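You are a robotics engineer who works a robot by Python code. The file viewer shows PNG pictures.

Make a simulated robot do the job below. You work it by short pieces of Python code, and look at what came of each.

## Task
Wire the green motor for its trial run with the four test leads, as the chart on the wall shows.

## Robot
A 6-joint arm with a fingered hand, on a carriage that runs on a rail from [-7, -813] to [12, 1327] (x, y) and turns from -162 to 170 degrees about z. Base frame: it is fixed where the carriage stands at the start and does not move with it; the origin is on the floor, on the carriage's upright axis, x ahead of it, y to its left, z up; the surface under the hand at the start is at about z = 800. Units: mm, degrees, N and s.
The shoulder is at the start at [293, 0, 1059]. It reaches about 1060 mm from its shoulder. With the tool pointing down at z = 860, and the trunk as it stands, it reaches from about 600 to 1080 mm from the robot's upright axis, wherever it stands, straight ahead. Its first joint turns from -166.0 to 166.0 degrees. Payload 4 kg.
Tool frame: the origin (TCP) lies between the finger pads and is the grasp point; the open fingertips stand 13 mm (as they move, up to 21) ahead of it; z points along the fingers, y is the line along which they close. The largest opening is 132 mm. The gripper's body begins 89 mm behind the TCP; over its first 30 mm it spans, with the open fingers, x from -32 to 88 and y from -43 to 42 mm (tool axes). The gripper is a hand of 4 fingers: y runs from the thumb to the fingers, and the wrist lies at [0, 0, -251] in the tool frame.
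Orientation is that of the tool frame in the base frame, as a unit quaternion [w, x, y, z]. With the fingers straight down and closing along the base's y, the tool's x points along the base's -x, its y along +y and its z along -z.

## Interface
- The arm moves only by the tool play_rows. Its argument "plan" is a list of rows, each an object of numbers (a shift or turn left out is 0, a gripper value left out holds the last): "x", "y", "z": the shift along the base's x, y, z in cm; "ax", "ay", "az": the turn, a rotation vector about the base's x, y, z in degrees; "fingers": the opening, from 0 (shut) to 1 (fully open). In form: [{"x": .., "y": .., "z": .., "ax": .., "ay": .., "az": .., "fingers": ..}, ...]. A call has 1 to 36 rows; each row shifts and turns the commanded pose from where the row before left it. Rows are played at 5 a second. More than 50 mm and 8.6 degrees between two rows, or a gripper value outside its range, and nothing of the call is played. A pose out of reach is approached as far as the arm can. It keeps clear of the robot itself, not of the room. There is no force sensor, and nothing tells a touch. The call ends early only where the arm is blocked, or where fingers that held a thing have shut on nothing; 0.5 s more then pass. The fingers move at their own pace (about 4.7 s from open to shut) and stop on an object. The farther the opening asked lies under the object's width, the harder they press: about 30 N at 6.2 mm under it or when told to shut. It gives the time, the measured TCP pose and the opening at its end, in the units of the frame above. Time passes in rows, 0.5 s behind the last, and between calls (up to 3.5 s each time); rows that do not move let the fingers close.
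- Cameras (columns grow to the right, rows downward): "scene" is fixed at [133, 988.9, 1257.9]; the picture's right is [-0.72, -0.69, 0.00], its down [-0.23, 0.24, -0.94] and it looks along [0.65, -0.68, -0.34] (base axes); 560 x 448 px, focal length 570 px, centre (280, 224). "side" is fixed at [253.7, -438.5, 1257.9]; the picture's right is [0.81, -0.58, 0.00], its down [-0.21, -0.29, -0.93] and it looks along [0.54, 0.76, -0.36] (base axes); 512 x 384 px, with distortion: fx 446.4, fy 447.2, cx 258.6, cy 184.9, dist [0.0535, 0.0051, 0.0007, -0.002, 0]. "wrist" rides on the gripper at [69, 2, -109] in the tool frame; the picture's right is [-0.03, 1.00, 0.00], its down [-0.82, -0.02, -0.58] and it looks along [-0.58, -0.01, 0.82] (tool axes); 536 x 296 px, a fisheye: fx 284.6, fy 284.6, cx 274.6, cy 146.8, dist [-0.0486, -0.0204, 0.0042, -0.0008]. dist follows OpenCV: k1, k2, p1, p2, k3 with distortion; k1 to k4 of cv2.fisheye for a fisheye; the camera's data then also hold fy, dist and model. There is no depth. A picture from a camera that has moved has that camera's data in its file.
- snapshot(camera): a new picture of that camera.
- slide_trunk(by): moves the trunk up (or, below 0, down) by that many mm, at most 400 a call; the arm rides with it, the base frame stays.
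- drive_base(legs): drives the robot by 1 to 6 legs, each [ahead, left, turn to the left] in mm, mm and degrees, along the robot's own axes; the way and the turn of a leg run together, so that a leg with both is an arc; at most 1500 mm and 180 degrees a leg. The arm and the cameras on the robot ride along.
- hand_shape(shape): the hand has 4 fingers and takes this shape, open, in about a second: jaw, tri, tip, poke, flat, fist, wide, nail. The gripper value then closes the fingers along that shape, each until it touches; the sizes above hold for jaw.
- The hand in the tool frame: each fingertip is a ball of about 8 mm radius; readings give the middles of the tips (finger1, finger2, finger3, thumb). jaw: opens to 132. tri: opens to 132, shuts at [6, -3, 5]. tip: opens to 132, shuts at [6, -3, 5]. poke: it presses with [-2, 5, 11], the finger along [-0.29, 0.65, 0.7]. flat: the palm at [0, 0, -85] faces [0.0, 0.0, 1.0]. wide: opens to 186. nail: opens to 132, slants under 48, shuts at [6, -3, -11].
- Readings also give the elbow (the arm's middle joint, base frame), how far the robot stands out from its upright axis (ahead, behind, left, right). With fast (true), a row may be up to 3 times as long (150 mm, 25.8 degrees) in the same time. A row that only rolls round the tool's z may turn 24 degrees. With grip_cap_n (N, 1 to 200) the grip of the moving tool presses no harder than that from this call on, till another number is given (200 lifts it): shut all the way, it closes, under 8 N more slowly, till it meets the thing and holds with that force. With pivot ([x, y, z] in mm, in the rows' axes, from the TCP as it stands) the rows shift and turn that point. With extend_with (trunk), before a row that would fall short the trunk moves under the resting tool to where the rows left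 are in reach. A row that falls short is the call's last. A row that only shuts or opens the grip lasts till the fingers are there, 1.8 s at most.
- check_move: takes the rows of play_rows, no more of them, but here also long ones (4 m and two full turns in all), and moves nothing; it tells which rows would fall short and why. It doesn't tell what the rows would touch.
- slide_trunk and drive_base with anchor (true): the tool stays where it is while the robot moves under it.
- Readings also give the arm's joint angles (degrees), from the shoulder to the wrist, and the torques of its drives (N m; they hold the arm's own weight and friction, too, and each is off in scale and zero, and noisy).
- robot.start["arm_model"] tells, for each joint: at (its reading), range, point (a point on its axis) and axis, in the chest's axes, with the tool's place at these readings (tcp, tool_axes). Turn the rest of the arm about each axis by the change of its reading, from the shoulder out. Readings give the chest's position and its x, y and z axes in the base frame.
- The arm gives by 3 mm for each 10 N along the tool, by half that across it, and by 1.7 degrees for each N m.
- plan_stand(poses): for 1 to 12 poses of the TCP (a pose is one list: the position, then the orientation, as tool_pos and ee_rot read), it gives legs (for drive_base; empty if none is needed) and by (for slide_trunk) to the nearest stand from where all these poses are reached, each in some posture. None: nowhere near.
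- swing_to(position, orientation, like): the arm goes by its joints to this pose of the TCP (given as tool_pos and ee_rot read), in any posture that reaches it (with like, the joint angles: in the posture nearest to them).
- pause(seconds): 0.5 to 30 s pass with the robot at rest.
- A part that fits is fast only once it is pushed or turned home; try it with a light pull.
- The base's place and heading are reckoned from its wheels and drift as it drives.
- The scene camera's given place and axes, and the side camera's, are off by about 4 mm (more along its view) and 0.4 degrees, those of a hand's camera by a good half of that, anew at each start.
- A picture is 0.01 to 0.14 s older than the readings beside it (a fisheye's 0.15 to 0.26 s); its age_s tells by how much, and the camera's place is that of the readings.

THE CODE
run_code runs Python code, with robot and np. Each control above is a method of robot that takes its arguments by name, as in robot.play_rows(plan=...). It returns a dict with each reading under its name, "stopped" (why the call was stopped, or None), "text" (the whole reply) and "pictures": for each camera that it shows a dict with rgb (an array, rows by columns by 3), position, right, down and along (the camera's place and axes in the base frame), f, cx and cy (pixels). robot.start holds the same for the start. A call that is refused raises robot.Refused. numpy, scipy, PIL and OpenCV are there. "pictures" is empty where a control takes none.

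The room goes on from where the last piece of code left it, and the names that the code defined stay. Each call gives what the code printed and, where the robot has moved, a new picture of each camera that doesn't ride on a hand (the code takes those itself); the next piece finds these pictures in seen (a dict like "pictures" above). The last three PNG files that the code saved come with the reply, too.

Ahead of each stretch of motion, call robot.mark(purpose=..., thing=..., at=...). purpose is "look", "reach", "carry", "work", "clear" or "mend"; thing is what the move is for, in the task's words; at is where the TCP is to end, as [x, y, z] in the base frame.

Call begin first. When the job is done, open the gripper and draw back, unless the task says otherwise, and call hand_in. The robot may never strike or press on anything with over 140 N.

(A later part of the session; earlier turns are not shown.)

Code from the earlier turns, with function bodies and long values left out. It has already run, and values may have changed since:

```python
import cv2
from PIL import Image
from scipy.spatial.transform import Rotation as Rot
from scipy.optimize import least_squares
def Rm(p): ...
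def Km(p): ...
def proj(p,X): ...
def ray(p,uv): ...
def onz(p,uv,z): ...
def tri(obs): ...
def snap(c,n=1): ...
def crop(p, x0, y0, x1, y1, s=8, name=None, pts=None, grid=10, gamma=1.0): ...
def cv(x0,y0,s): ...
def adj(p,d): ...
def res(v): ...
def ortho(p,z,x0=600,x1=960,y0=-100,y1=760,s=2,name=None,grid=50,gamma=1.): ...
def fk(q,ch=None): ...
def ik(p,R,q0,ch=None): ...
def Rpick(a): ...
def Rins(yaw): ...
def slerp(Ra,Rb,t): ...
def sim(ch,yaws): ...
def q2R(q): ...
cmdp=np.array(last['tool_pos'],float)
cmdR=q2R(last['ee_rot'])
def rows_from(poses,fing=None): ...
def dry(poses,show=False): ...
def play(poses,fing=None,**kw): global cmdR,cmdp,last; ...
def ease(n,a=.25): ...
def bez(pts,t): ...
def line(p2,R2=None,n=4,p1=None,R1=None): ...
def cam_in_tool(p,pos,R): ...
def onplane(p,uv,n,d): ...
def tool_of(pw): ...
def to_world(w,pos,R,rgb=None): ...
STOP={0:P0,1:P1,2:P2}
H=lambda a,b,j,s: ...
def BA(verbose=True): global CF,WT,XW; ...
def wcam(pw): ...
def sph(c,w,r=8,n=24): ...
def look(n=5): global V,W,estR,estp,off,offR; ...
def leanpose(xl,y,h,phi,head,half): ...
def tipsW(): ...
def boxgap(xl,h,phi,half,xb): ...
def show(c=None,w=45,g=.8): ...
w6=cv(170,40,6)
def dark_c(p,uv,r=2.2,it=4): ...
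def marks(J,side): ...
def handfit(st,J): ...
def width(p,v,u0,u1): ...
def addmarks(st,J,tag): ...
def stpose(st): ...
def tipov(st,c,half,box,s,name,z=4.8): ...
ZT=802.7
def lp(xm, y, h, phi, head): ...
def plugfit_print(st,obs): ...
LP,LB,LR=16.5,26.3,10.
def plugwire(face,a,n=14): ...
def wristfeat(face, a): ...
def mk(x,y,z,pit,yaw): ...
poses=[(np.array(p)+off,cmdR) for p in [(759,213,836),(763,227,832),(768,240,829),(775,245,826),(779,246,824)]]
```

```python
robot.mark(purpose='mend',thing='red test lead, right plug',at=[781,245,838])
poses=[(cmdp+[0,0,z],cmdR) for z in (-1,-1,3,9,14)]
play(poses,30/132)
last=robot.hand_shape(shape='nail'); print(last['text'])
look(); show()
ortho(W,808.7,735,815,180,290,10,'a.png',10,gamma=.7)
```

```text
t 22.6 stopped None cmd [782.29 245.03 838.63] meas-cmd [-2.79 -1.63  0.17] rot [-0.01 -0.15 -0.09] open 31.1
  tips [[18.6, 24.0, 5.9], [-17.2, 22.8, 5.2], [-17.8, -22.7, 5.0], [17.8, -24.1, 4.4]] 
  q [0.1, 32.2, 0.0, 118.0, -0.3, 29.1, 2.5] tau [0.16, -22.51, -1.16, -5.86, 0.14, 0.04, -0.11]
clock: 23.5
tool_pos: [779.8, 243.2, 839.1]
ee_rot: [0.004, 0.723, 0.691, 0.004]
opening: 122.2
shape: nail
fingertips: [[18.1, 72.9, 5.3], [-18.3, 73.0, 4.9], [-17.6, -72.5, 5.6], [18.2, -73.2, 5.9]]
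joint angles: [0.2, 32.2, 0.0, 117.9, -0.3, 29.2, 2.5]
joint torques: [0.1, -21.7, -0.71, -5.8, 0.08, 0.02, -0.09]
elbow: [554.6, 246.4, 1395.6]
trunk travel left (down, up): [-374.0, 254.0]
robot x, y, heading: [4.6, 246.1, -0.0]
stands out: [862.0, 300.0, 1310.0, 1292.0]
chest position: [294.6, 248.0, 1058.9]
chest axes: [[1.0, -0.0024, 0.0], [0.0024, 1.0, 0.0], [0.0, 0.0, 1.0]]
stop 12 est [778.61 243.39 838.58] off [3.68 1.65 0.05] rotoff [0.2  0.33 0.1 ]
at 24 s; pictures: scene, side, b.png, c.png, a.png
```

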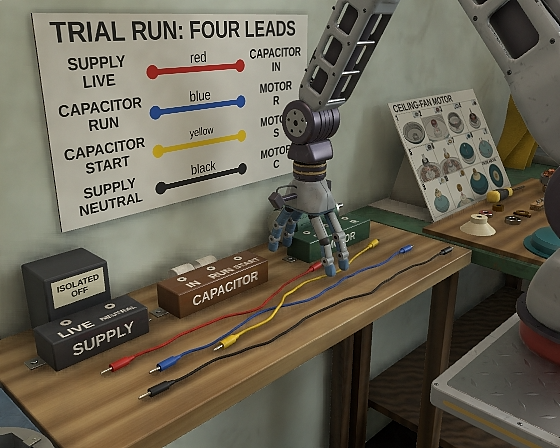

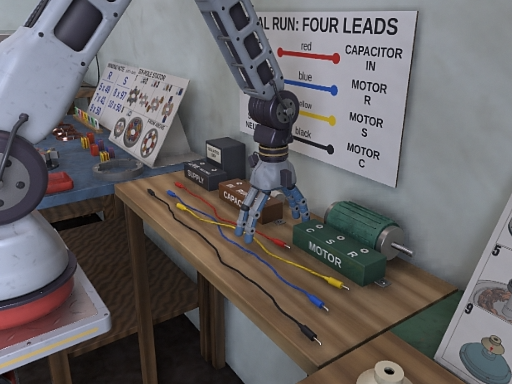

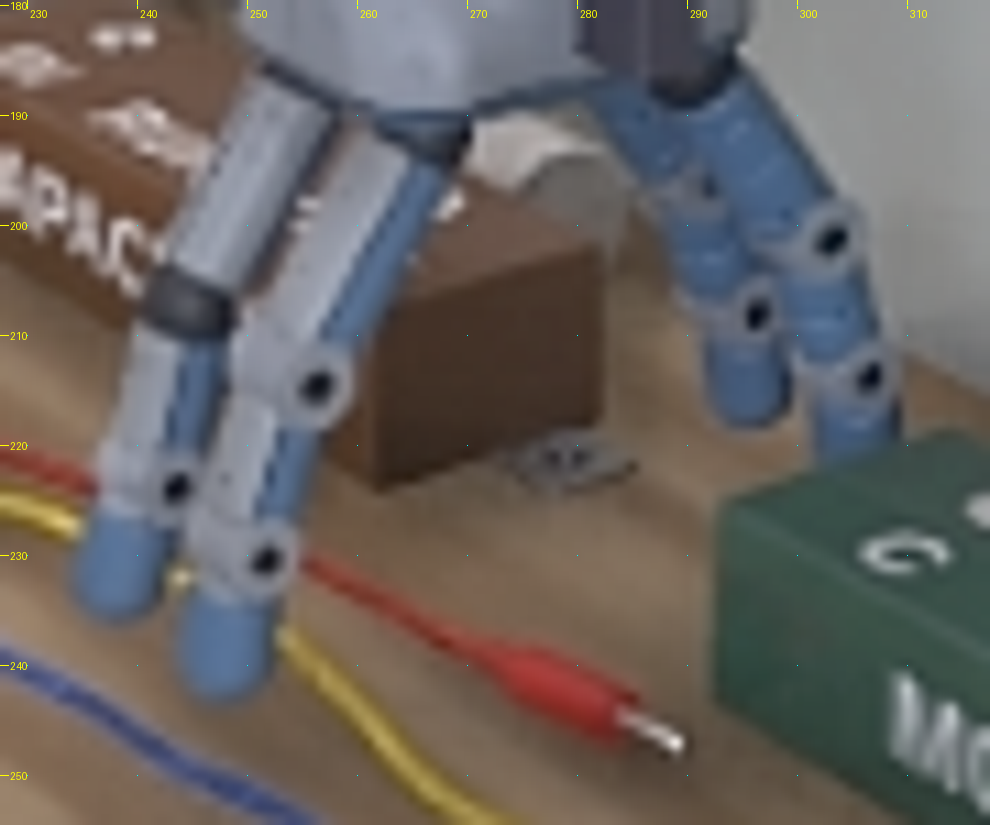

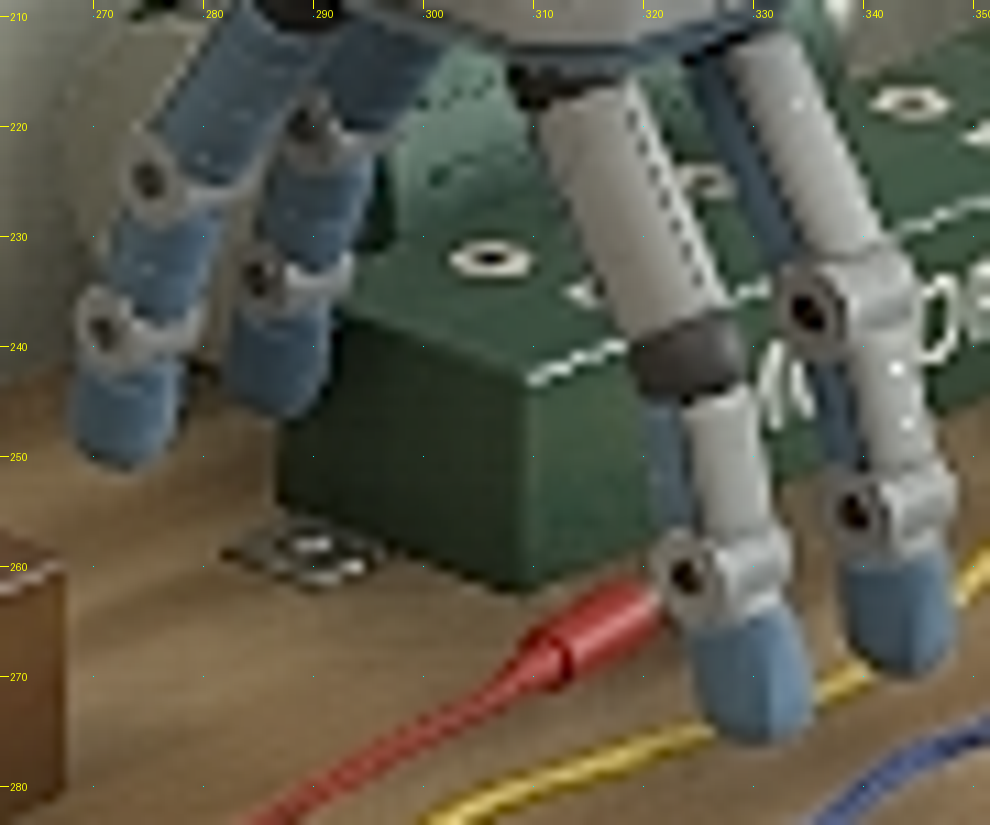

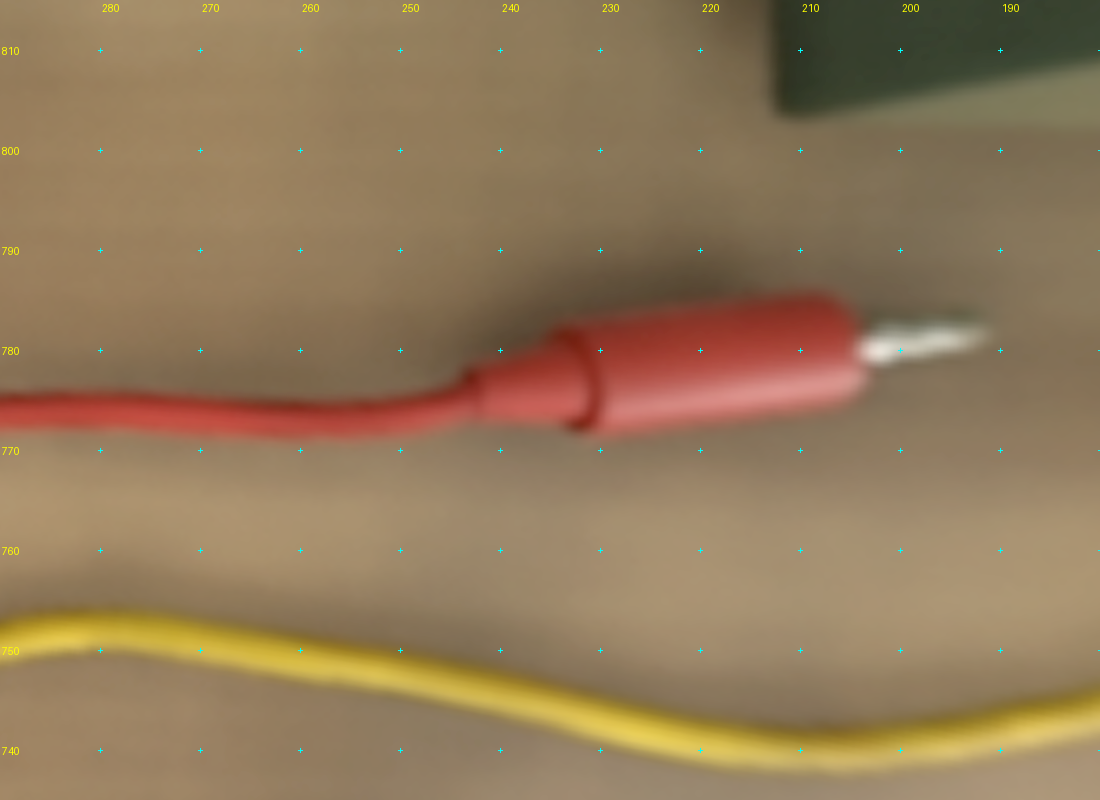

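```python
robot.mark(purpose='reach',thing='red test lead, right plug',at=[776,241,824])
o=np.array([2.5,0,0.3])
poses=[(cmdp,cmdR)]*8+line(np.array([776.2,241.5,824])+o,Rpick(-82.7),12); poses+=[poses[-1]]*3
play(poses,22/132); look(); show(estp+[0,0,15])
crop(V['wrist'],100,30,440,260,4,'a.png',gamma=.8,grid=20,pts=proj(WT,sum([sph(t,WT) for t in last['fingertips']],[])))
```

```text
t 30.6 stopped None cmd [778.7 241.5 824.3] meas-cmd [-1.8  0.6 -1.2] rot [-0.   -0.   -0.33] open 21.2
  tips [[17.7, 19.0, -9.9], [-18.0, 19.1, -11.1], [-17.8, -19.1, -10.6], [17.7, -19.4, -11.6]] 
  q [0.6, 33.8, 0.0, 118.3, 0.1, 27.8, -7.9] tau [-0.17, -21.84, -1.24, -5.52, 0.08, 0.05, -0.01]
stop 13 est [775.63 241.9  824.02] off [ 3.07 -0.4   0.28] rotoff [-0.08  0.18  0.27]
at 31 s; pictures: scene, side, b.png, c.png, a.png
```

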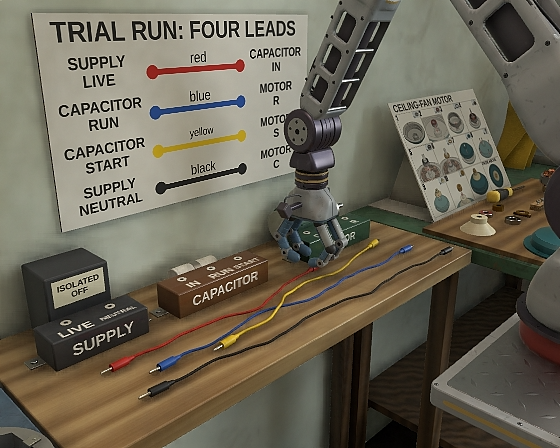

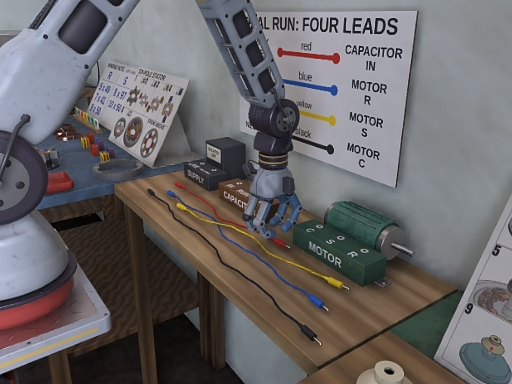

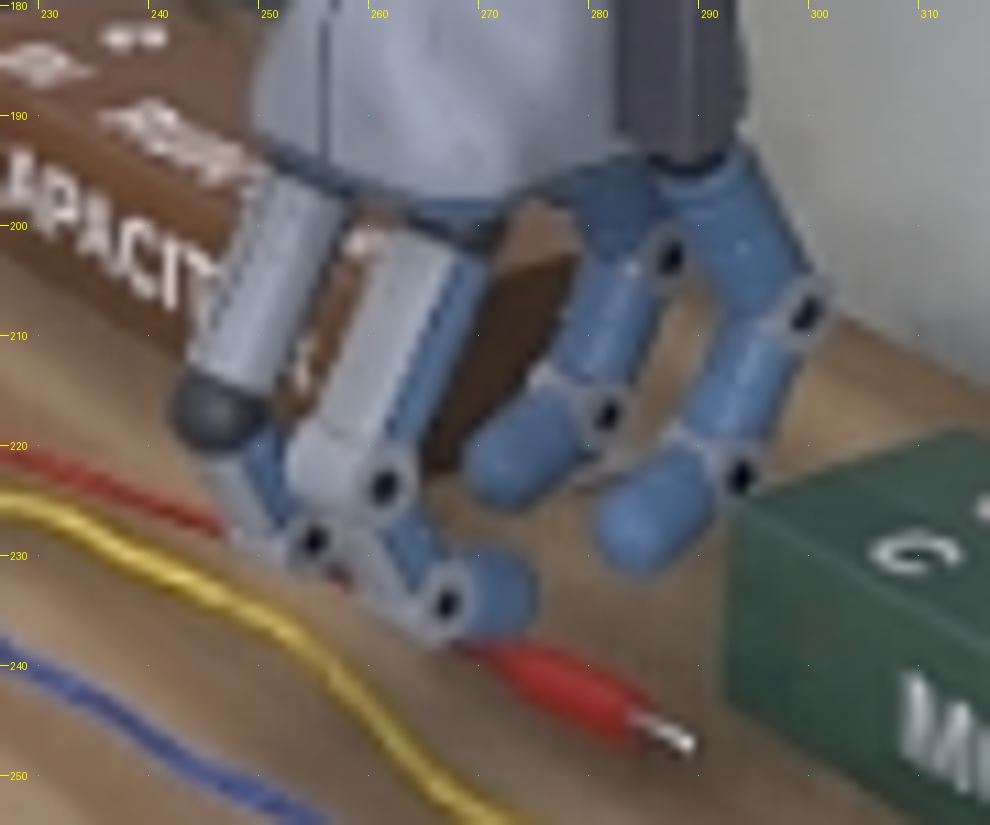

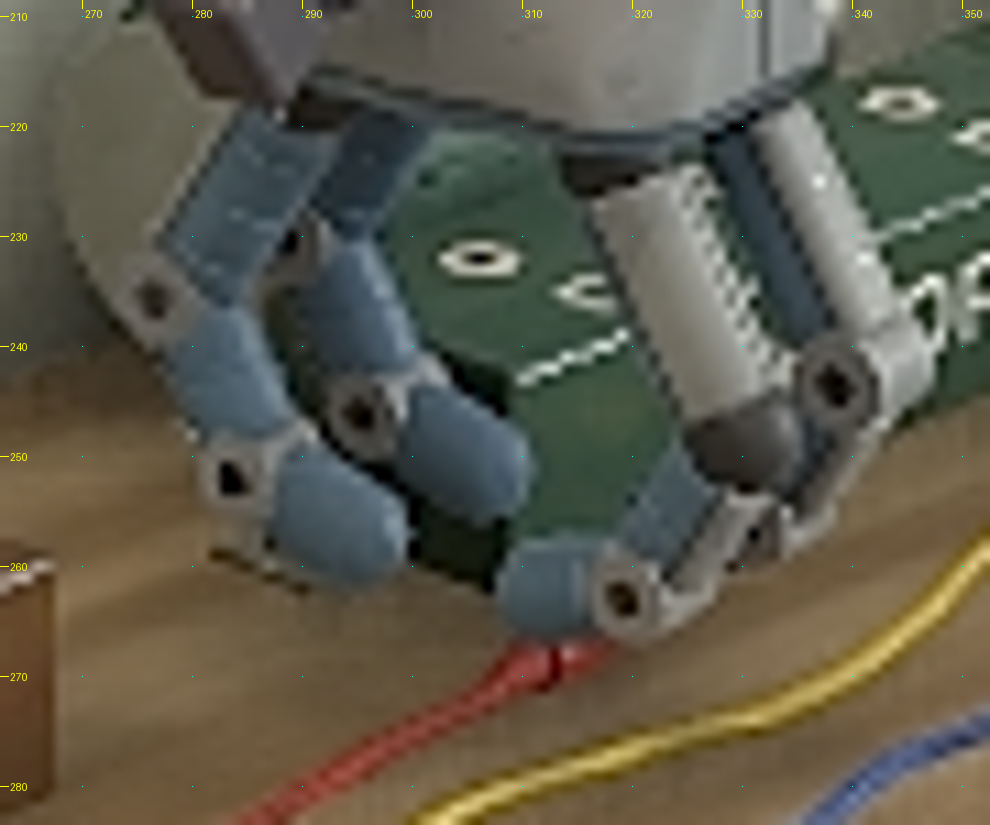

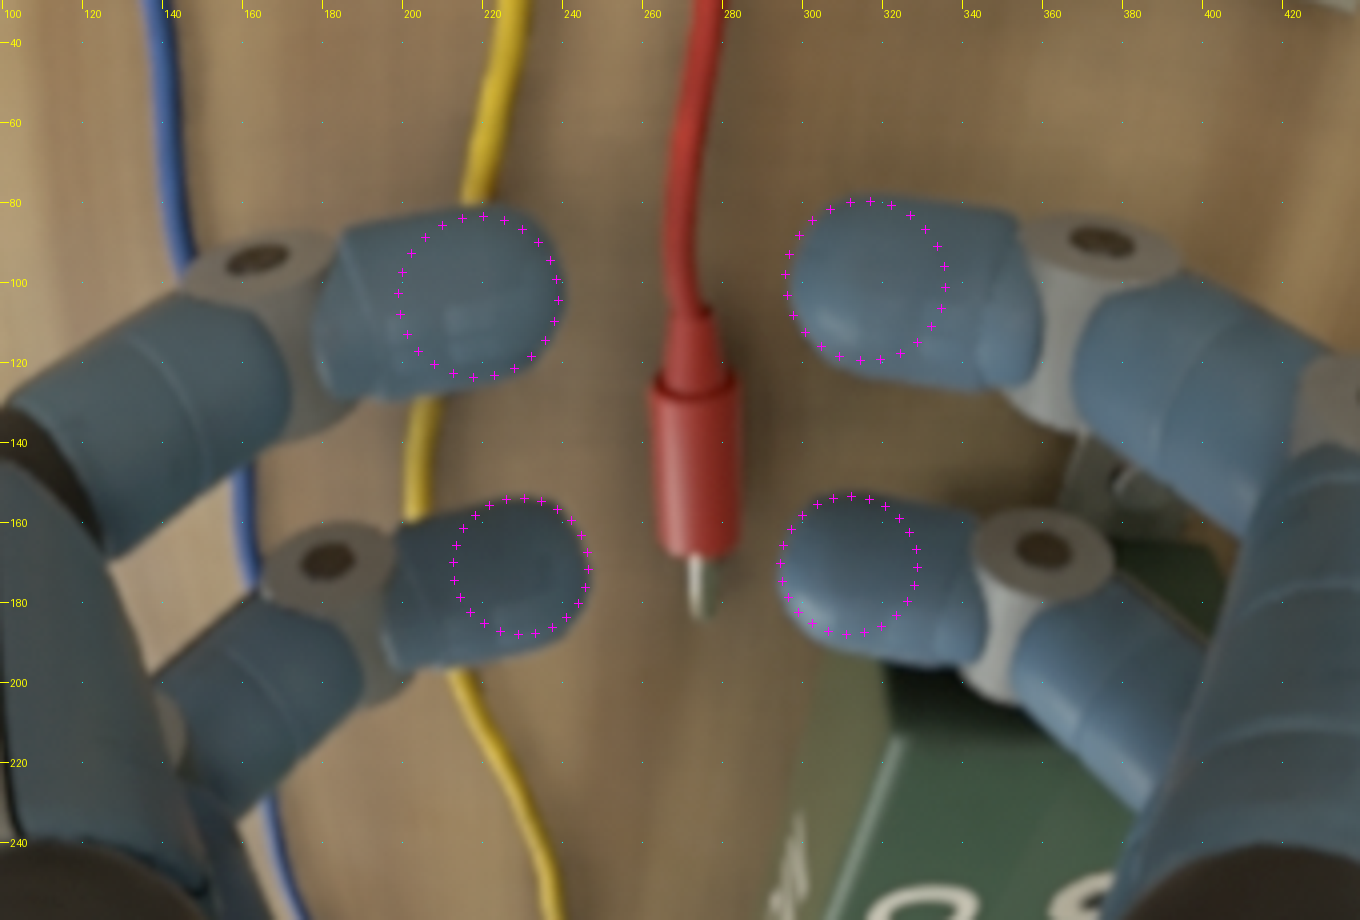

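```python
wn=cv(100,30,4)
print([onplane(WT,wn(*XY),[1,0,0],x) for XY,x in [((1101,241),26),((257,259),26),((1043,550),-10),((328,561),-10)]])
u,v=proj(CF['side'],estp+[0,0,15])[0].astype(int); f=cv(u-45,v-45,11); ct=cam_in_tool(CF['side'],estp,estR)
print([onplane(ct,f(*XY),[1,0,0],-26.3) for XY in [(740,477),(806,313),(447,603),(385,486)]])
ortho(W,808.5,735,815,180,290,10,'o.png',10,gamma=.7)
print(onz(W,wn(696,470),808.5),onz(W,wn(696,560),814.2),onz(W,wn(694,398),814.2),onz(W,wn(703,617),808.5))
def npose(xm,y,h,phi,head):
    R=Rot.from_euler('y',-phi,degrees=True).as_matrix()@Rpick(head)
    return np.array([xm,y,ZT+h])-R@np.array([0,0,-11]),R
p,R=npose(776.3,241.5,7.8,-1.5,-82.7)
poses=line(p+off,R,5); poses+=[poses[-1]]*2
robot.mark(purpose='reach',thing='red test lead, right plug',at=[776,241,800])
play(poses); look(); show(estp+[0,0,15])
JN={'d':(40.5,-16),'m':(59.5,-44)}
print(handfit(len(STOP)-1,JN),handfit(len(STOP)-2,JN))
```

```text
[array([ 26.  ,  40.18, -17.74]), array([ 26.  , -39.51, -17.62]), array([-10.  ,  39.3 , -18.96]), array([-10.  , -39.13, -18.94])]
[array([-26.3 ,  38.01, -18.79]), array([-26.3 ,  55.56, -48.18]), array([-26.3 , -40.61, -19.32]), array([-26.3 , -56.25, -48.34])]
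[779.66 219.35 808.5 ] [780.77 208.19 814.2 ] [777.9  234.27 814.2 ] [783.43 192.39 808.5 ]
t 32.1 stopped None cmd [779.08 241.1  799.78] meas-cmd [-2.18 -0.9   0.22] rot [ 0.08 -0.2  -0.24] open 21.2
  tips [[17.7, 19.0, -9.9], [-18.0, 19.1, -11.1], [-17.8, -19.1, -10.6], [17.7, -19.4, -11.6]] 
  q [0.6, 37.2, 0.0, 117.1, 0.1, 27.0, -8.0] tau [-0.31, -23.58, -0.64, -5.26, 0.11, 0.08, -0.1]
stop 14 est [776.36 241.75 799.86] off [ 2.72 -0.65 -0.08] rotoff [-0.1   0.25  0.22]
(array([-1.91, -1.03,  3.44]), np.float64(0.9221547033881181)) (array([-1.6 ,  0.22,  2.94]), np.float64(1.0730924113881601))
at 32 s; pictures: scene, side, a.png, b.png, c.png
```

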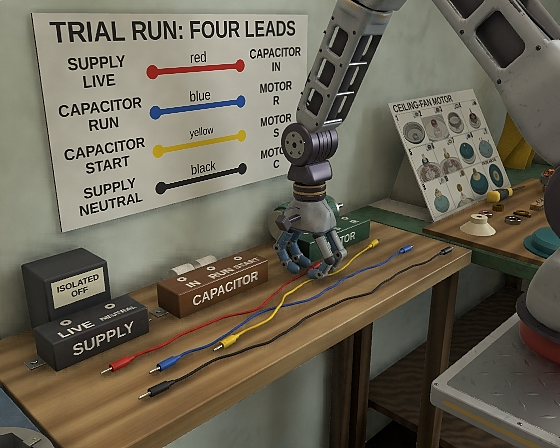

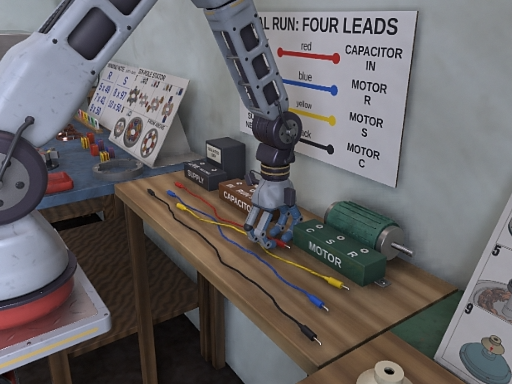

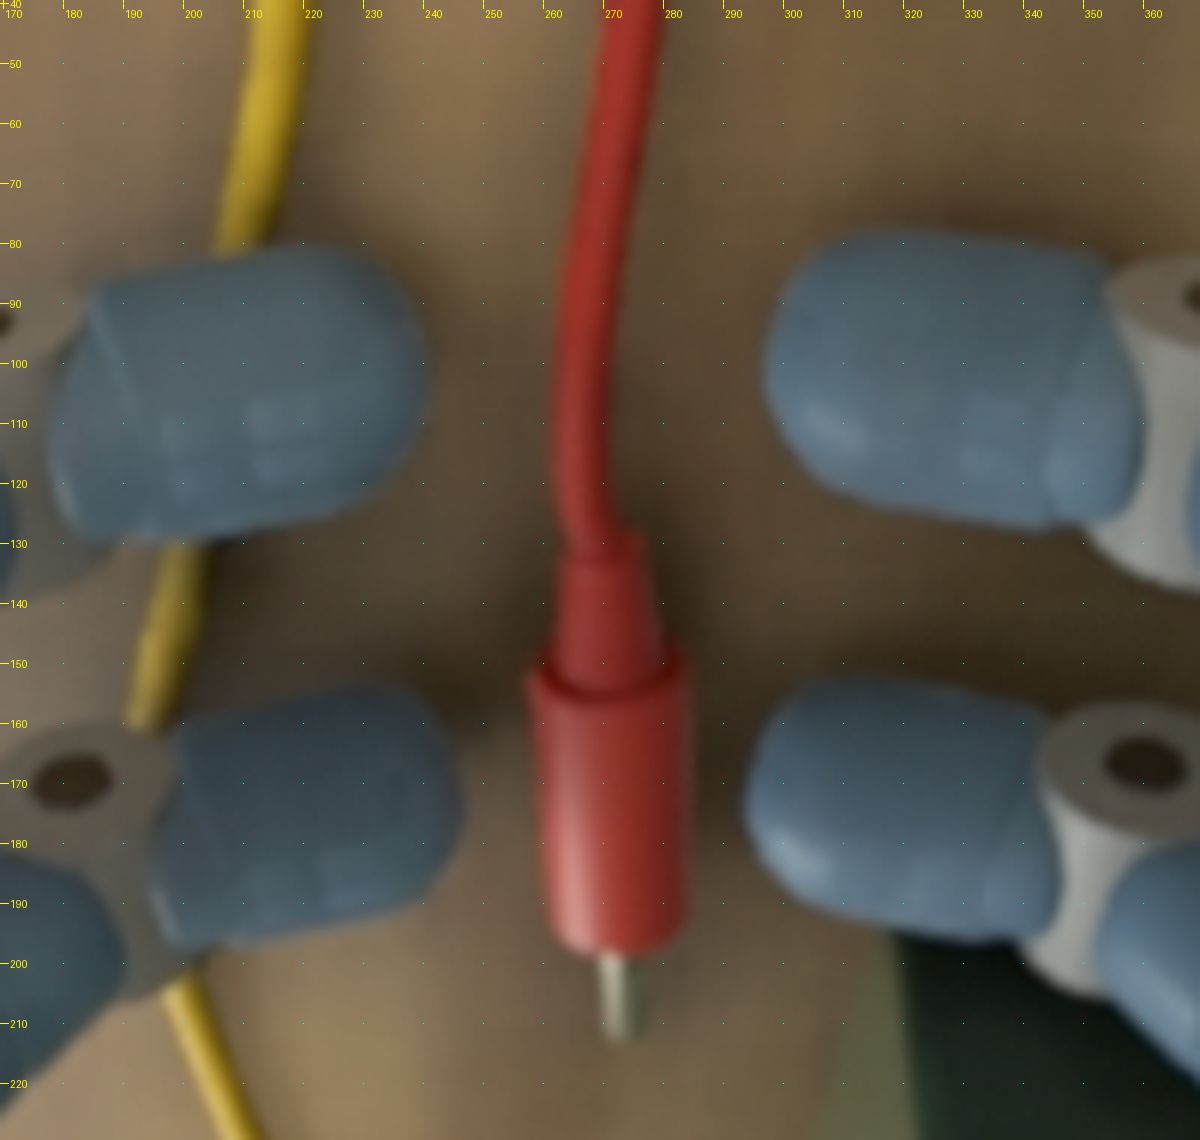

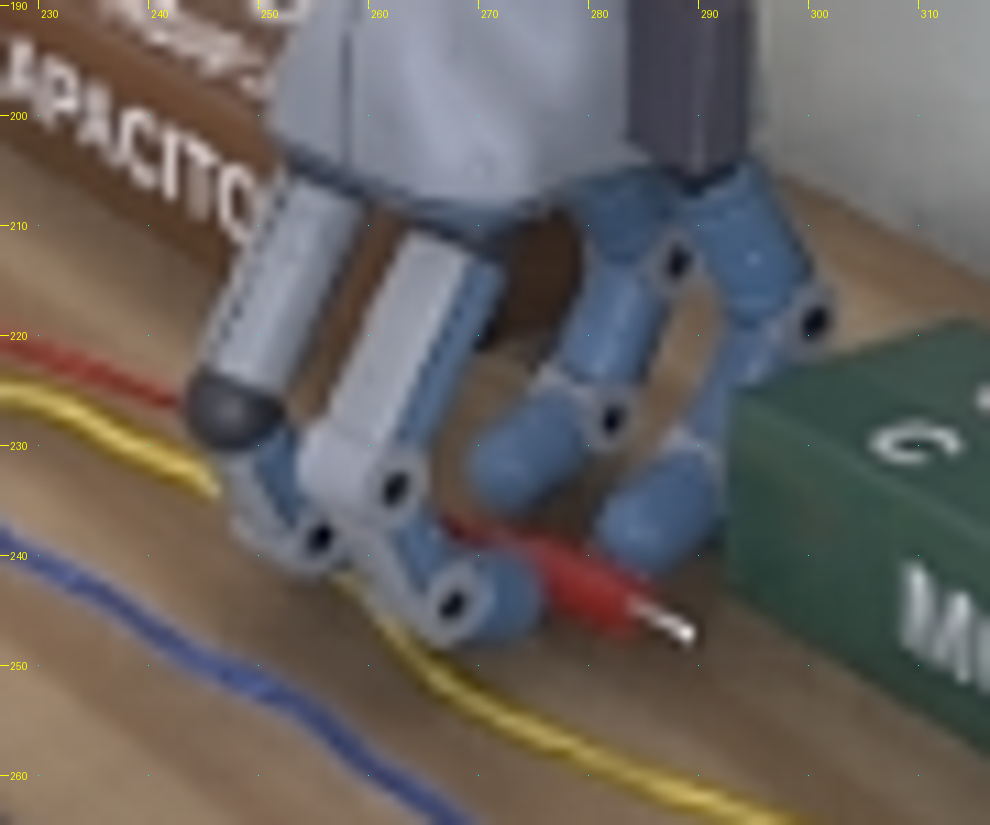

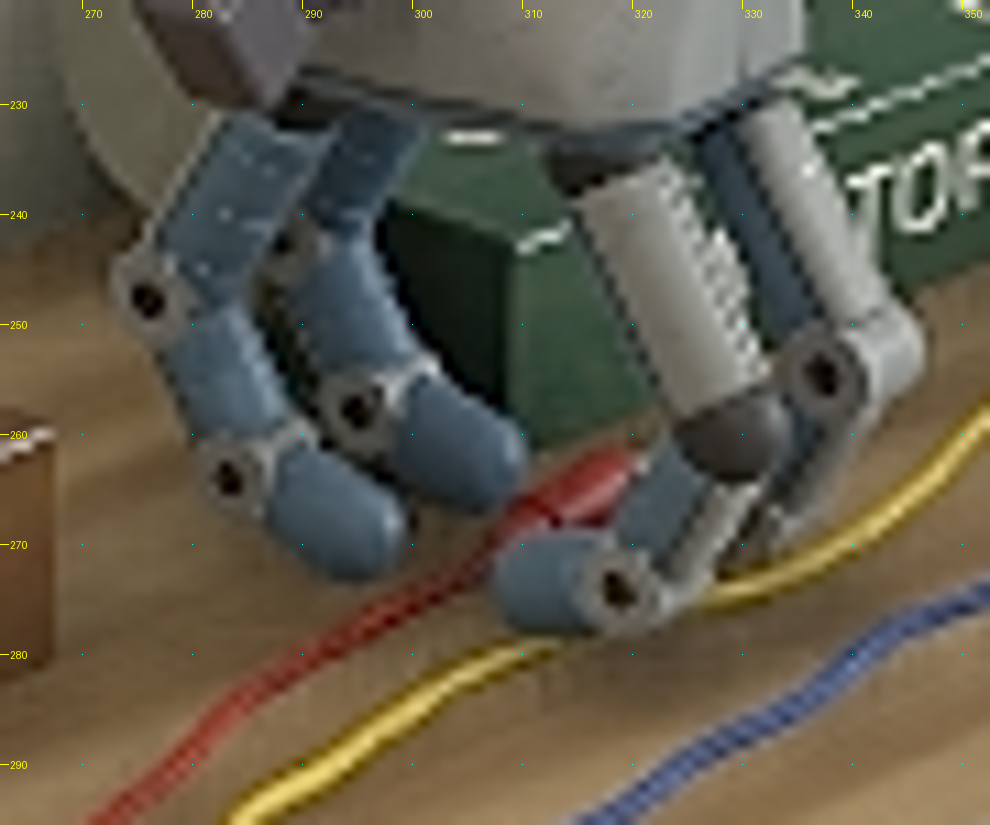

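```python
JN={'d':(39.2,-19),'m':(56,-48.3)}
def handfit(st,J):
    S=STOP[st]; p,R=tool_of(S['wrist']); D=[]
    for c,side in (('scene',1),('side',-1)):
        side=1 if (CF[c]['position']-p)@R[:,0]>0 else -1
        L,M=marks(J,side); X=p+M@R.T; U=proj(CF[c],X); O=np.array([dark_c(S[c],u) for u in U]); k=np.abs(O-U).max(1)<1.5
        if k.any(): D.append((c,X[k],O[k]))
    s=least_squares(lambda d:np.concatenate([(proj(CF[c],X+d)-O).ravel() for c,X,O in D]+[d*.02]),np.zeros(3),loss='cauchy',f_scale=.25)
    return s.x,round(np.median(np.abs(s.fun)),2),len(s.fun)//2-1
print(handfit(13,JN),handfit(14,JN))
W13=wcam(STOP[13]['wrist'])
Image.fromarray(np.vstack([np.array(ortho(w_,808.5,762,798,185,275,14,None,10,gamma=.7)) for w_ in (W13,W)])).save('a.png')
```

```text
(array([-0.95, -0.26, -0.16]), np.float64(0.07), 11) (array([-0.92, -0.58,  0.15]), np.float64(0.1), 10)
at 32 s; pictures: a.png
```

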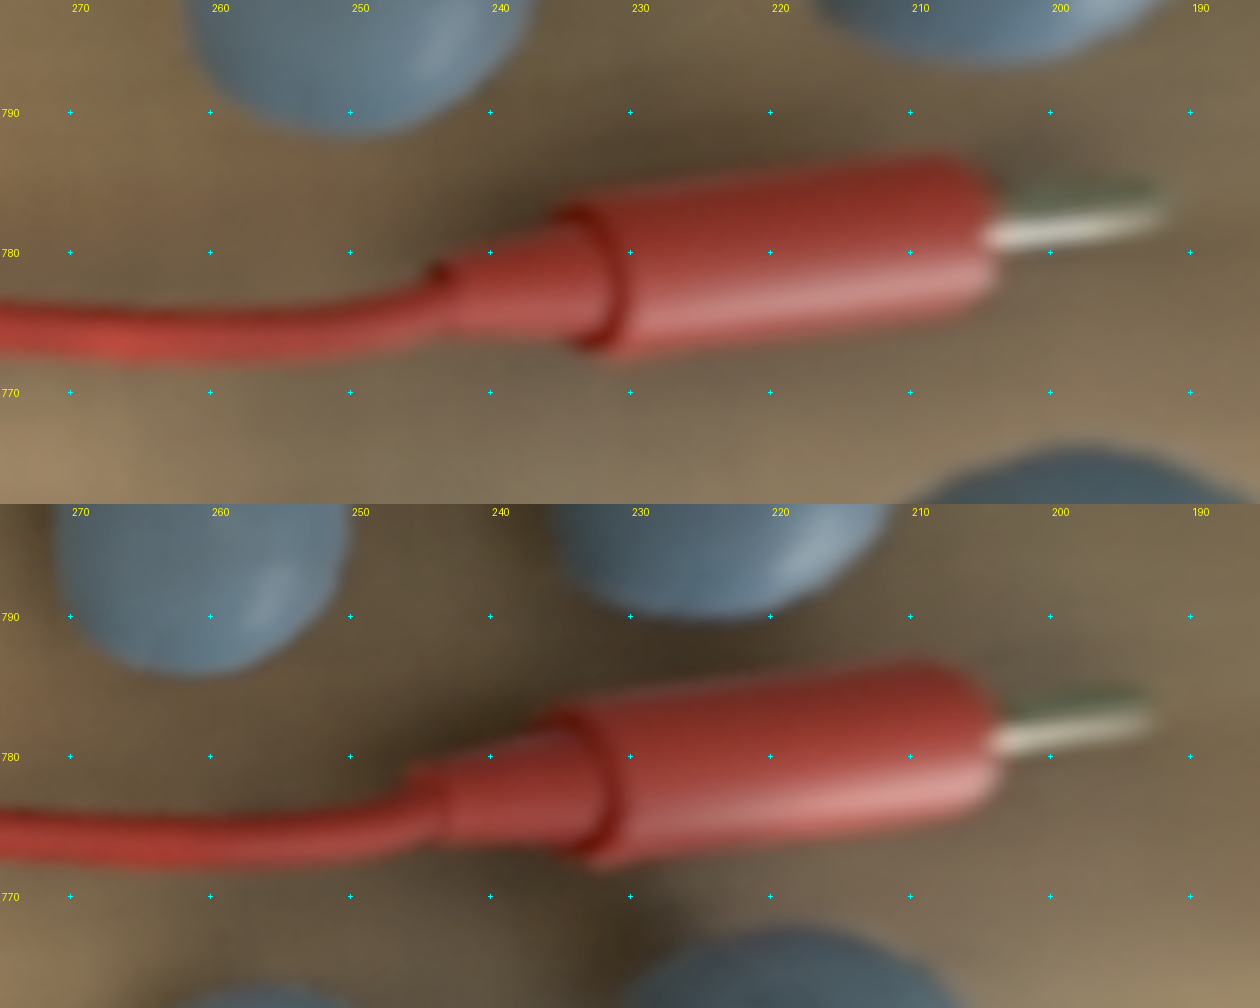

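```python
poses=[(cmdp+[0,0,-2],cmdR)]*2
play(poses); look(); print(handfit(len(STOP)-1,JN))
crop(V['wrist'],170,40,370,230,5,'a.png',gamma=.8)
```

```text
t 32.8 stopped None cmd [779.08 241.1  797.78] meas-cmd [-1.68 -1.4   0.42] rot [ 0.15 -0.11 -0.25] open 21.1
  tips [[18.3, 19.0, -11.1], [-18.0, 19.1, -11.1], [-17.8, -19.1, -10.6], [17.7, -19.4, -11.6]] 
  q [0.7, 37.5, 0.0, 116.9, 0.2, 26.9, -8.1] tau [-0.49, -22.17, -0.46, -4.58, 0.03, -0.02, -0.02]
stop 15 est [776.46 240.19 796.6 ] off [2.62 0.91 1.18] rotoff [-0.06  0.24  0.2 ]
(array([-0.07,  0.92,  0.99]), np.float64(0.12), 12)
at 33 s; pictures: scene, side, a.png
```

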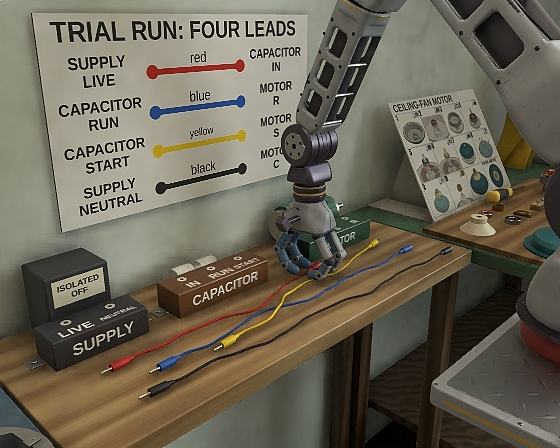

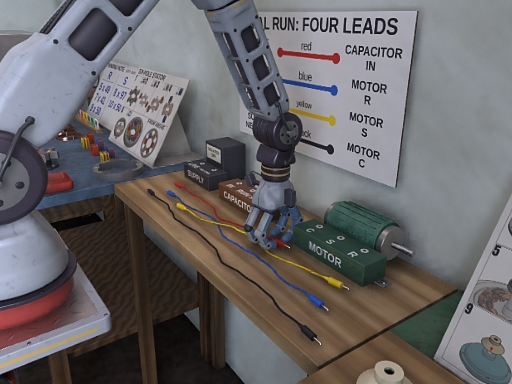

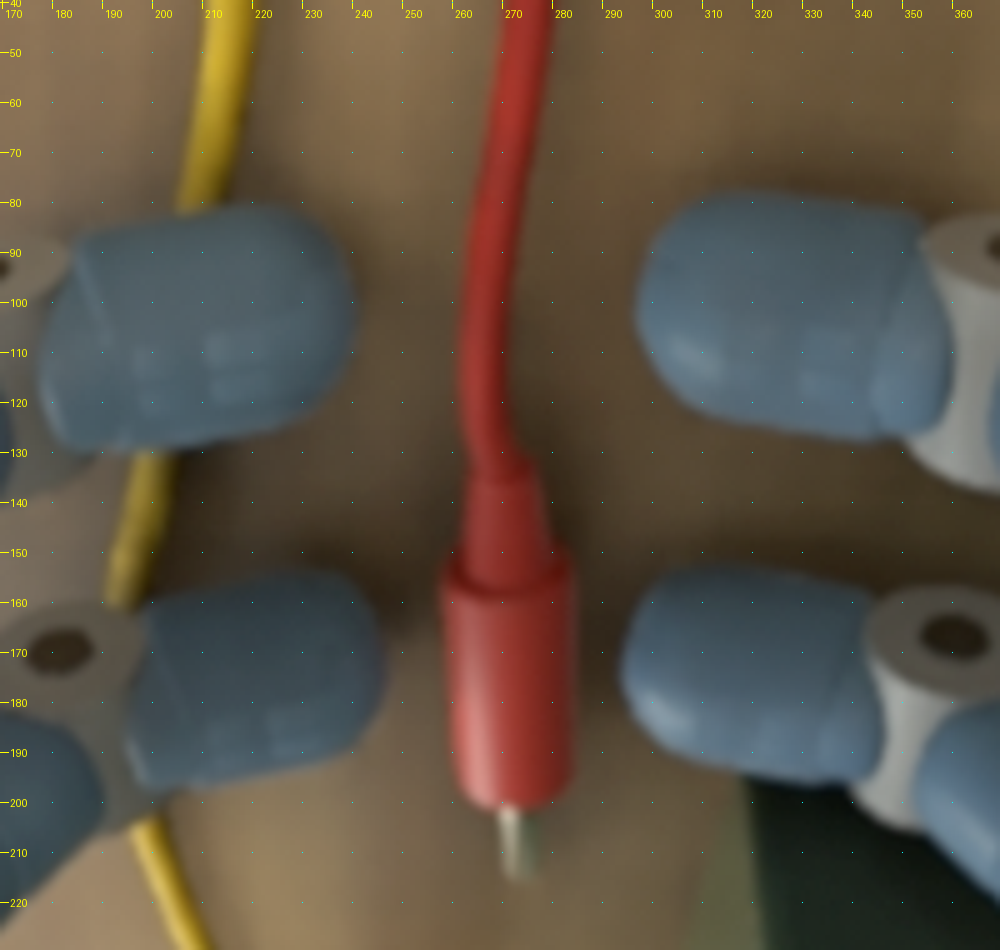

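```python
poses=[(cmdp+[0,0,-1.5],cmdR),(cmdp+[0,0,-2.5],cmdR),(cmdp+[0,0,-2.5],cmdR)]
play(poses); look(); h=handfit(len(STOP)-1,JN); print(h,estp+h[0])
crop(V['wrist'],170,40,370,230,5,'a.png',gamma=.8)
def shift(pa,pb,box):
    x0,y0,x1,y1=box; A=cv2.cvtColor(pa['rgb'],cv2.COLOR_RGB2GRAY).astype(np.float32);B=cv2.cvtColor(pb['rgb'],cv2.COLOR_RGB2GRAY).astype(np.float32)
    M=np.array([[1,0,x0],[0,1,y0]],np.float32); cc,M=cv2.findTransformECC(A[y0:y1,x0:x1].copy(),B,M,cv2.MOTION_TRANSLATION,(3,100,1e-6),None,1); return M[:,2]-[x0,y0],round(cc,3)
print(shift(STOP[14]['wrist'],STOP[15]['wrist'],(252,135,290,220)),shift(STOP[15]['wrist'],STOP[16]['wrist'],(252,135,290,220)))
print(proj(WT,[-18,0,-9])-proj(WT,[-18,0,-8]))
```

```text
t 33.9 stopped None cmd [779.08 241.1  795.28] meas-cmd [-1.38 -1.3   2.42] rot [ 0.08 -0.2  -0.24] open 22.5
  tips [[18.3, 19.0, -11.1], [-17.6, 18.4, -11.1], [-17.8, -19.1, -10.6], [17.7, -19.4, -11.6]] 
  q [0.6, 37.6, 0.0, 116.9, 0.2, 26.7, -8.0] tau [-0.15, -20.38, -1.05, -4.11, 0.01, -0.21, 0.06]
stop 16 est [776.8  240.18 796.11] off [ 2.28  0.92 -0.83] rotoff [-0.06  0.32  0.22]
(array([-0.37,  0.92,  1.13]), np.float64(0.1), 11) [776.43 241.1  797.24]
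(array([-0.12,  2.37]), 0.994) (array([-2.06,  1.59]), 0.989)
[[-0.02  1.36]]
at 34 s; pictures: scene, side, a.png
```

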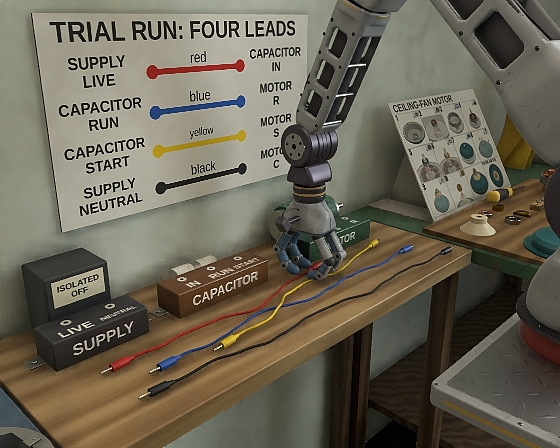

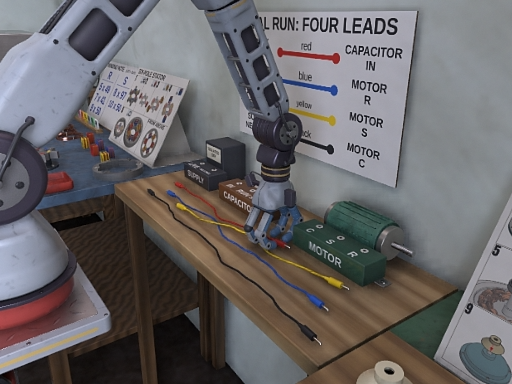

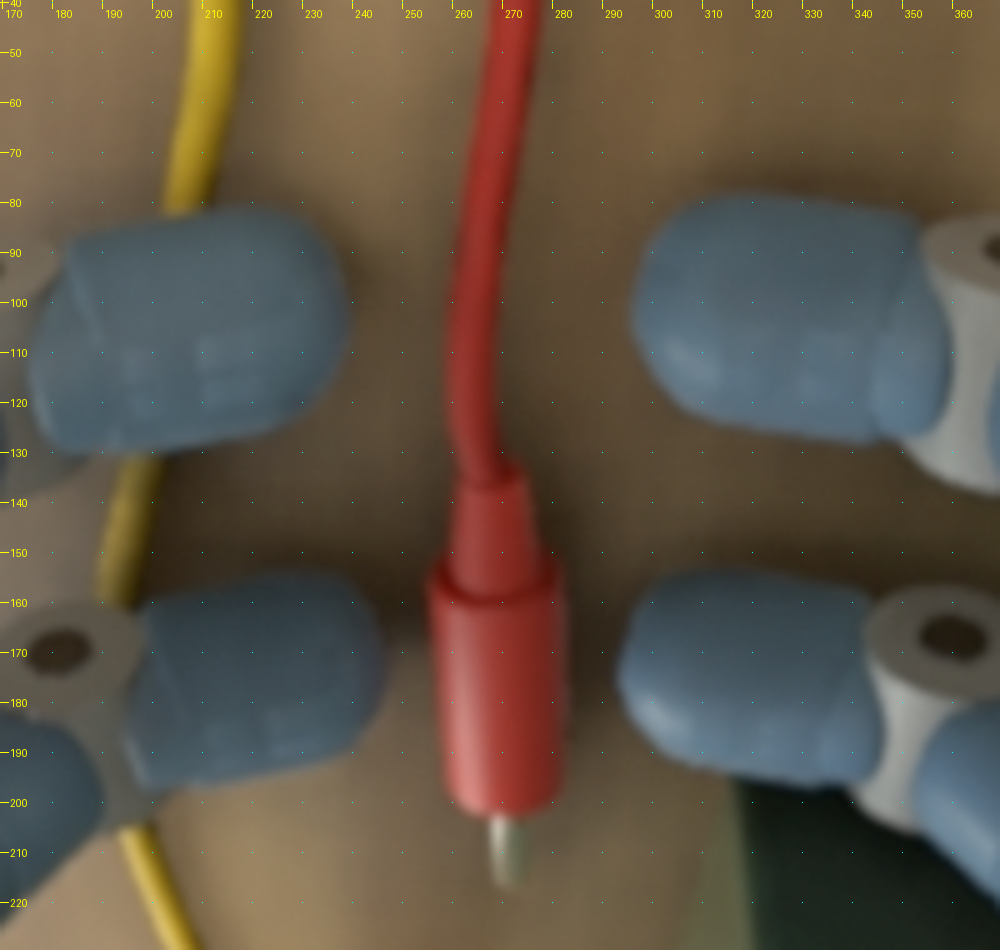

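```python
ZT=800.
robot.mark(purpose='reach',thing='red test lead, right plug',at=[776,241,797])
poses=[(cmdp+[-.4,0,1.2],cmdR)]*7
play(poses,0.0,grip_cap_n=5); look(); show(estp+[0,0,15])
```

```text
t 35.7 stopped None cmd [778.68 241.1  796.48] meas-cmd [-0.68  0.4   0.62] rot [ 0.15 -0.11 -0.08] open 3.1
  tips [[17.9, 6.2, -11.1], [-18.1, 12.1, -10.7], [-17.6, -11.3, -11.2], [18.4, -9.1, -11.3]] 
  q [0.6, 37.6, 0.0, 117.0, 0.3, 26.8, -8.1] tau [-0.16, -21.71, -0.45, -4.55, 0.04, -0.06, 0.01]
stop 17 est [775.9  241.65 796.72] off [ 2.78 -0.56 -0.23] rotoff [-0.05  0.18  0.24]
at 36 s; pictures: scene, side, a.png, b.png, c.png
```

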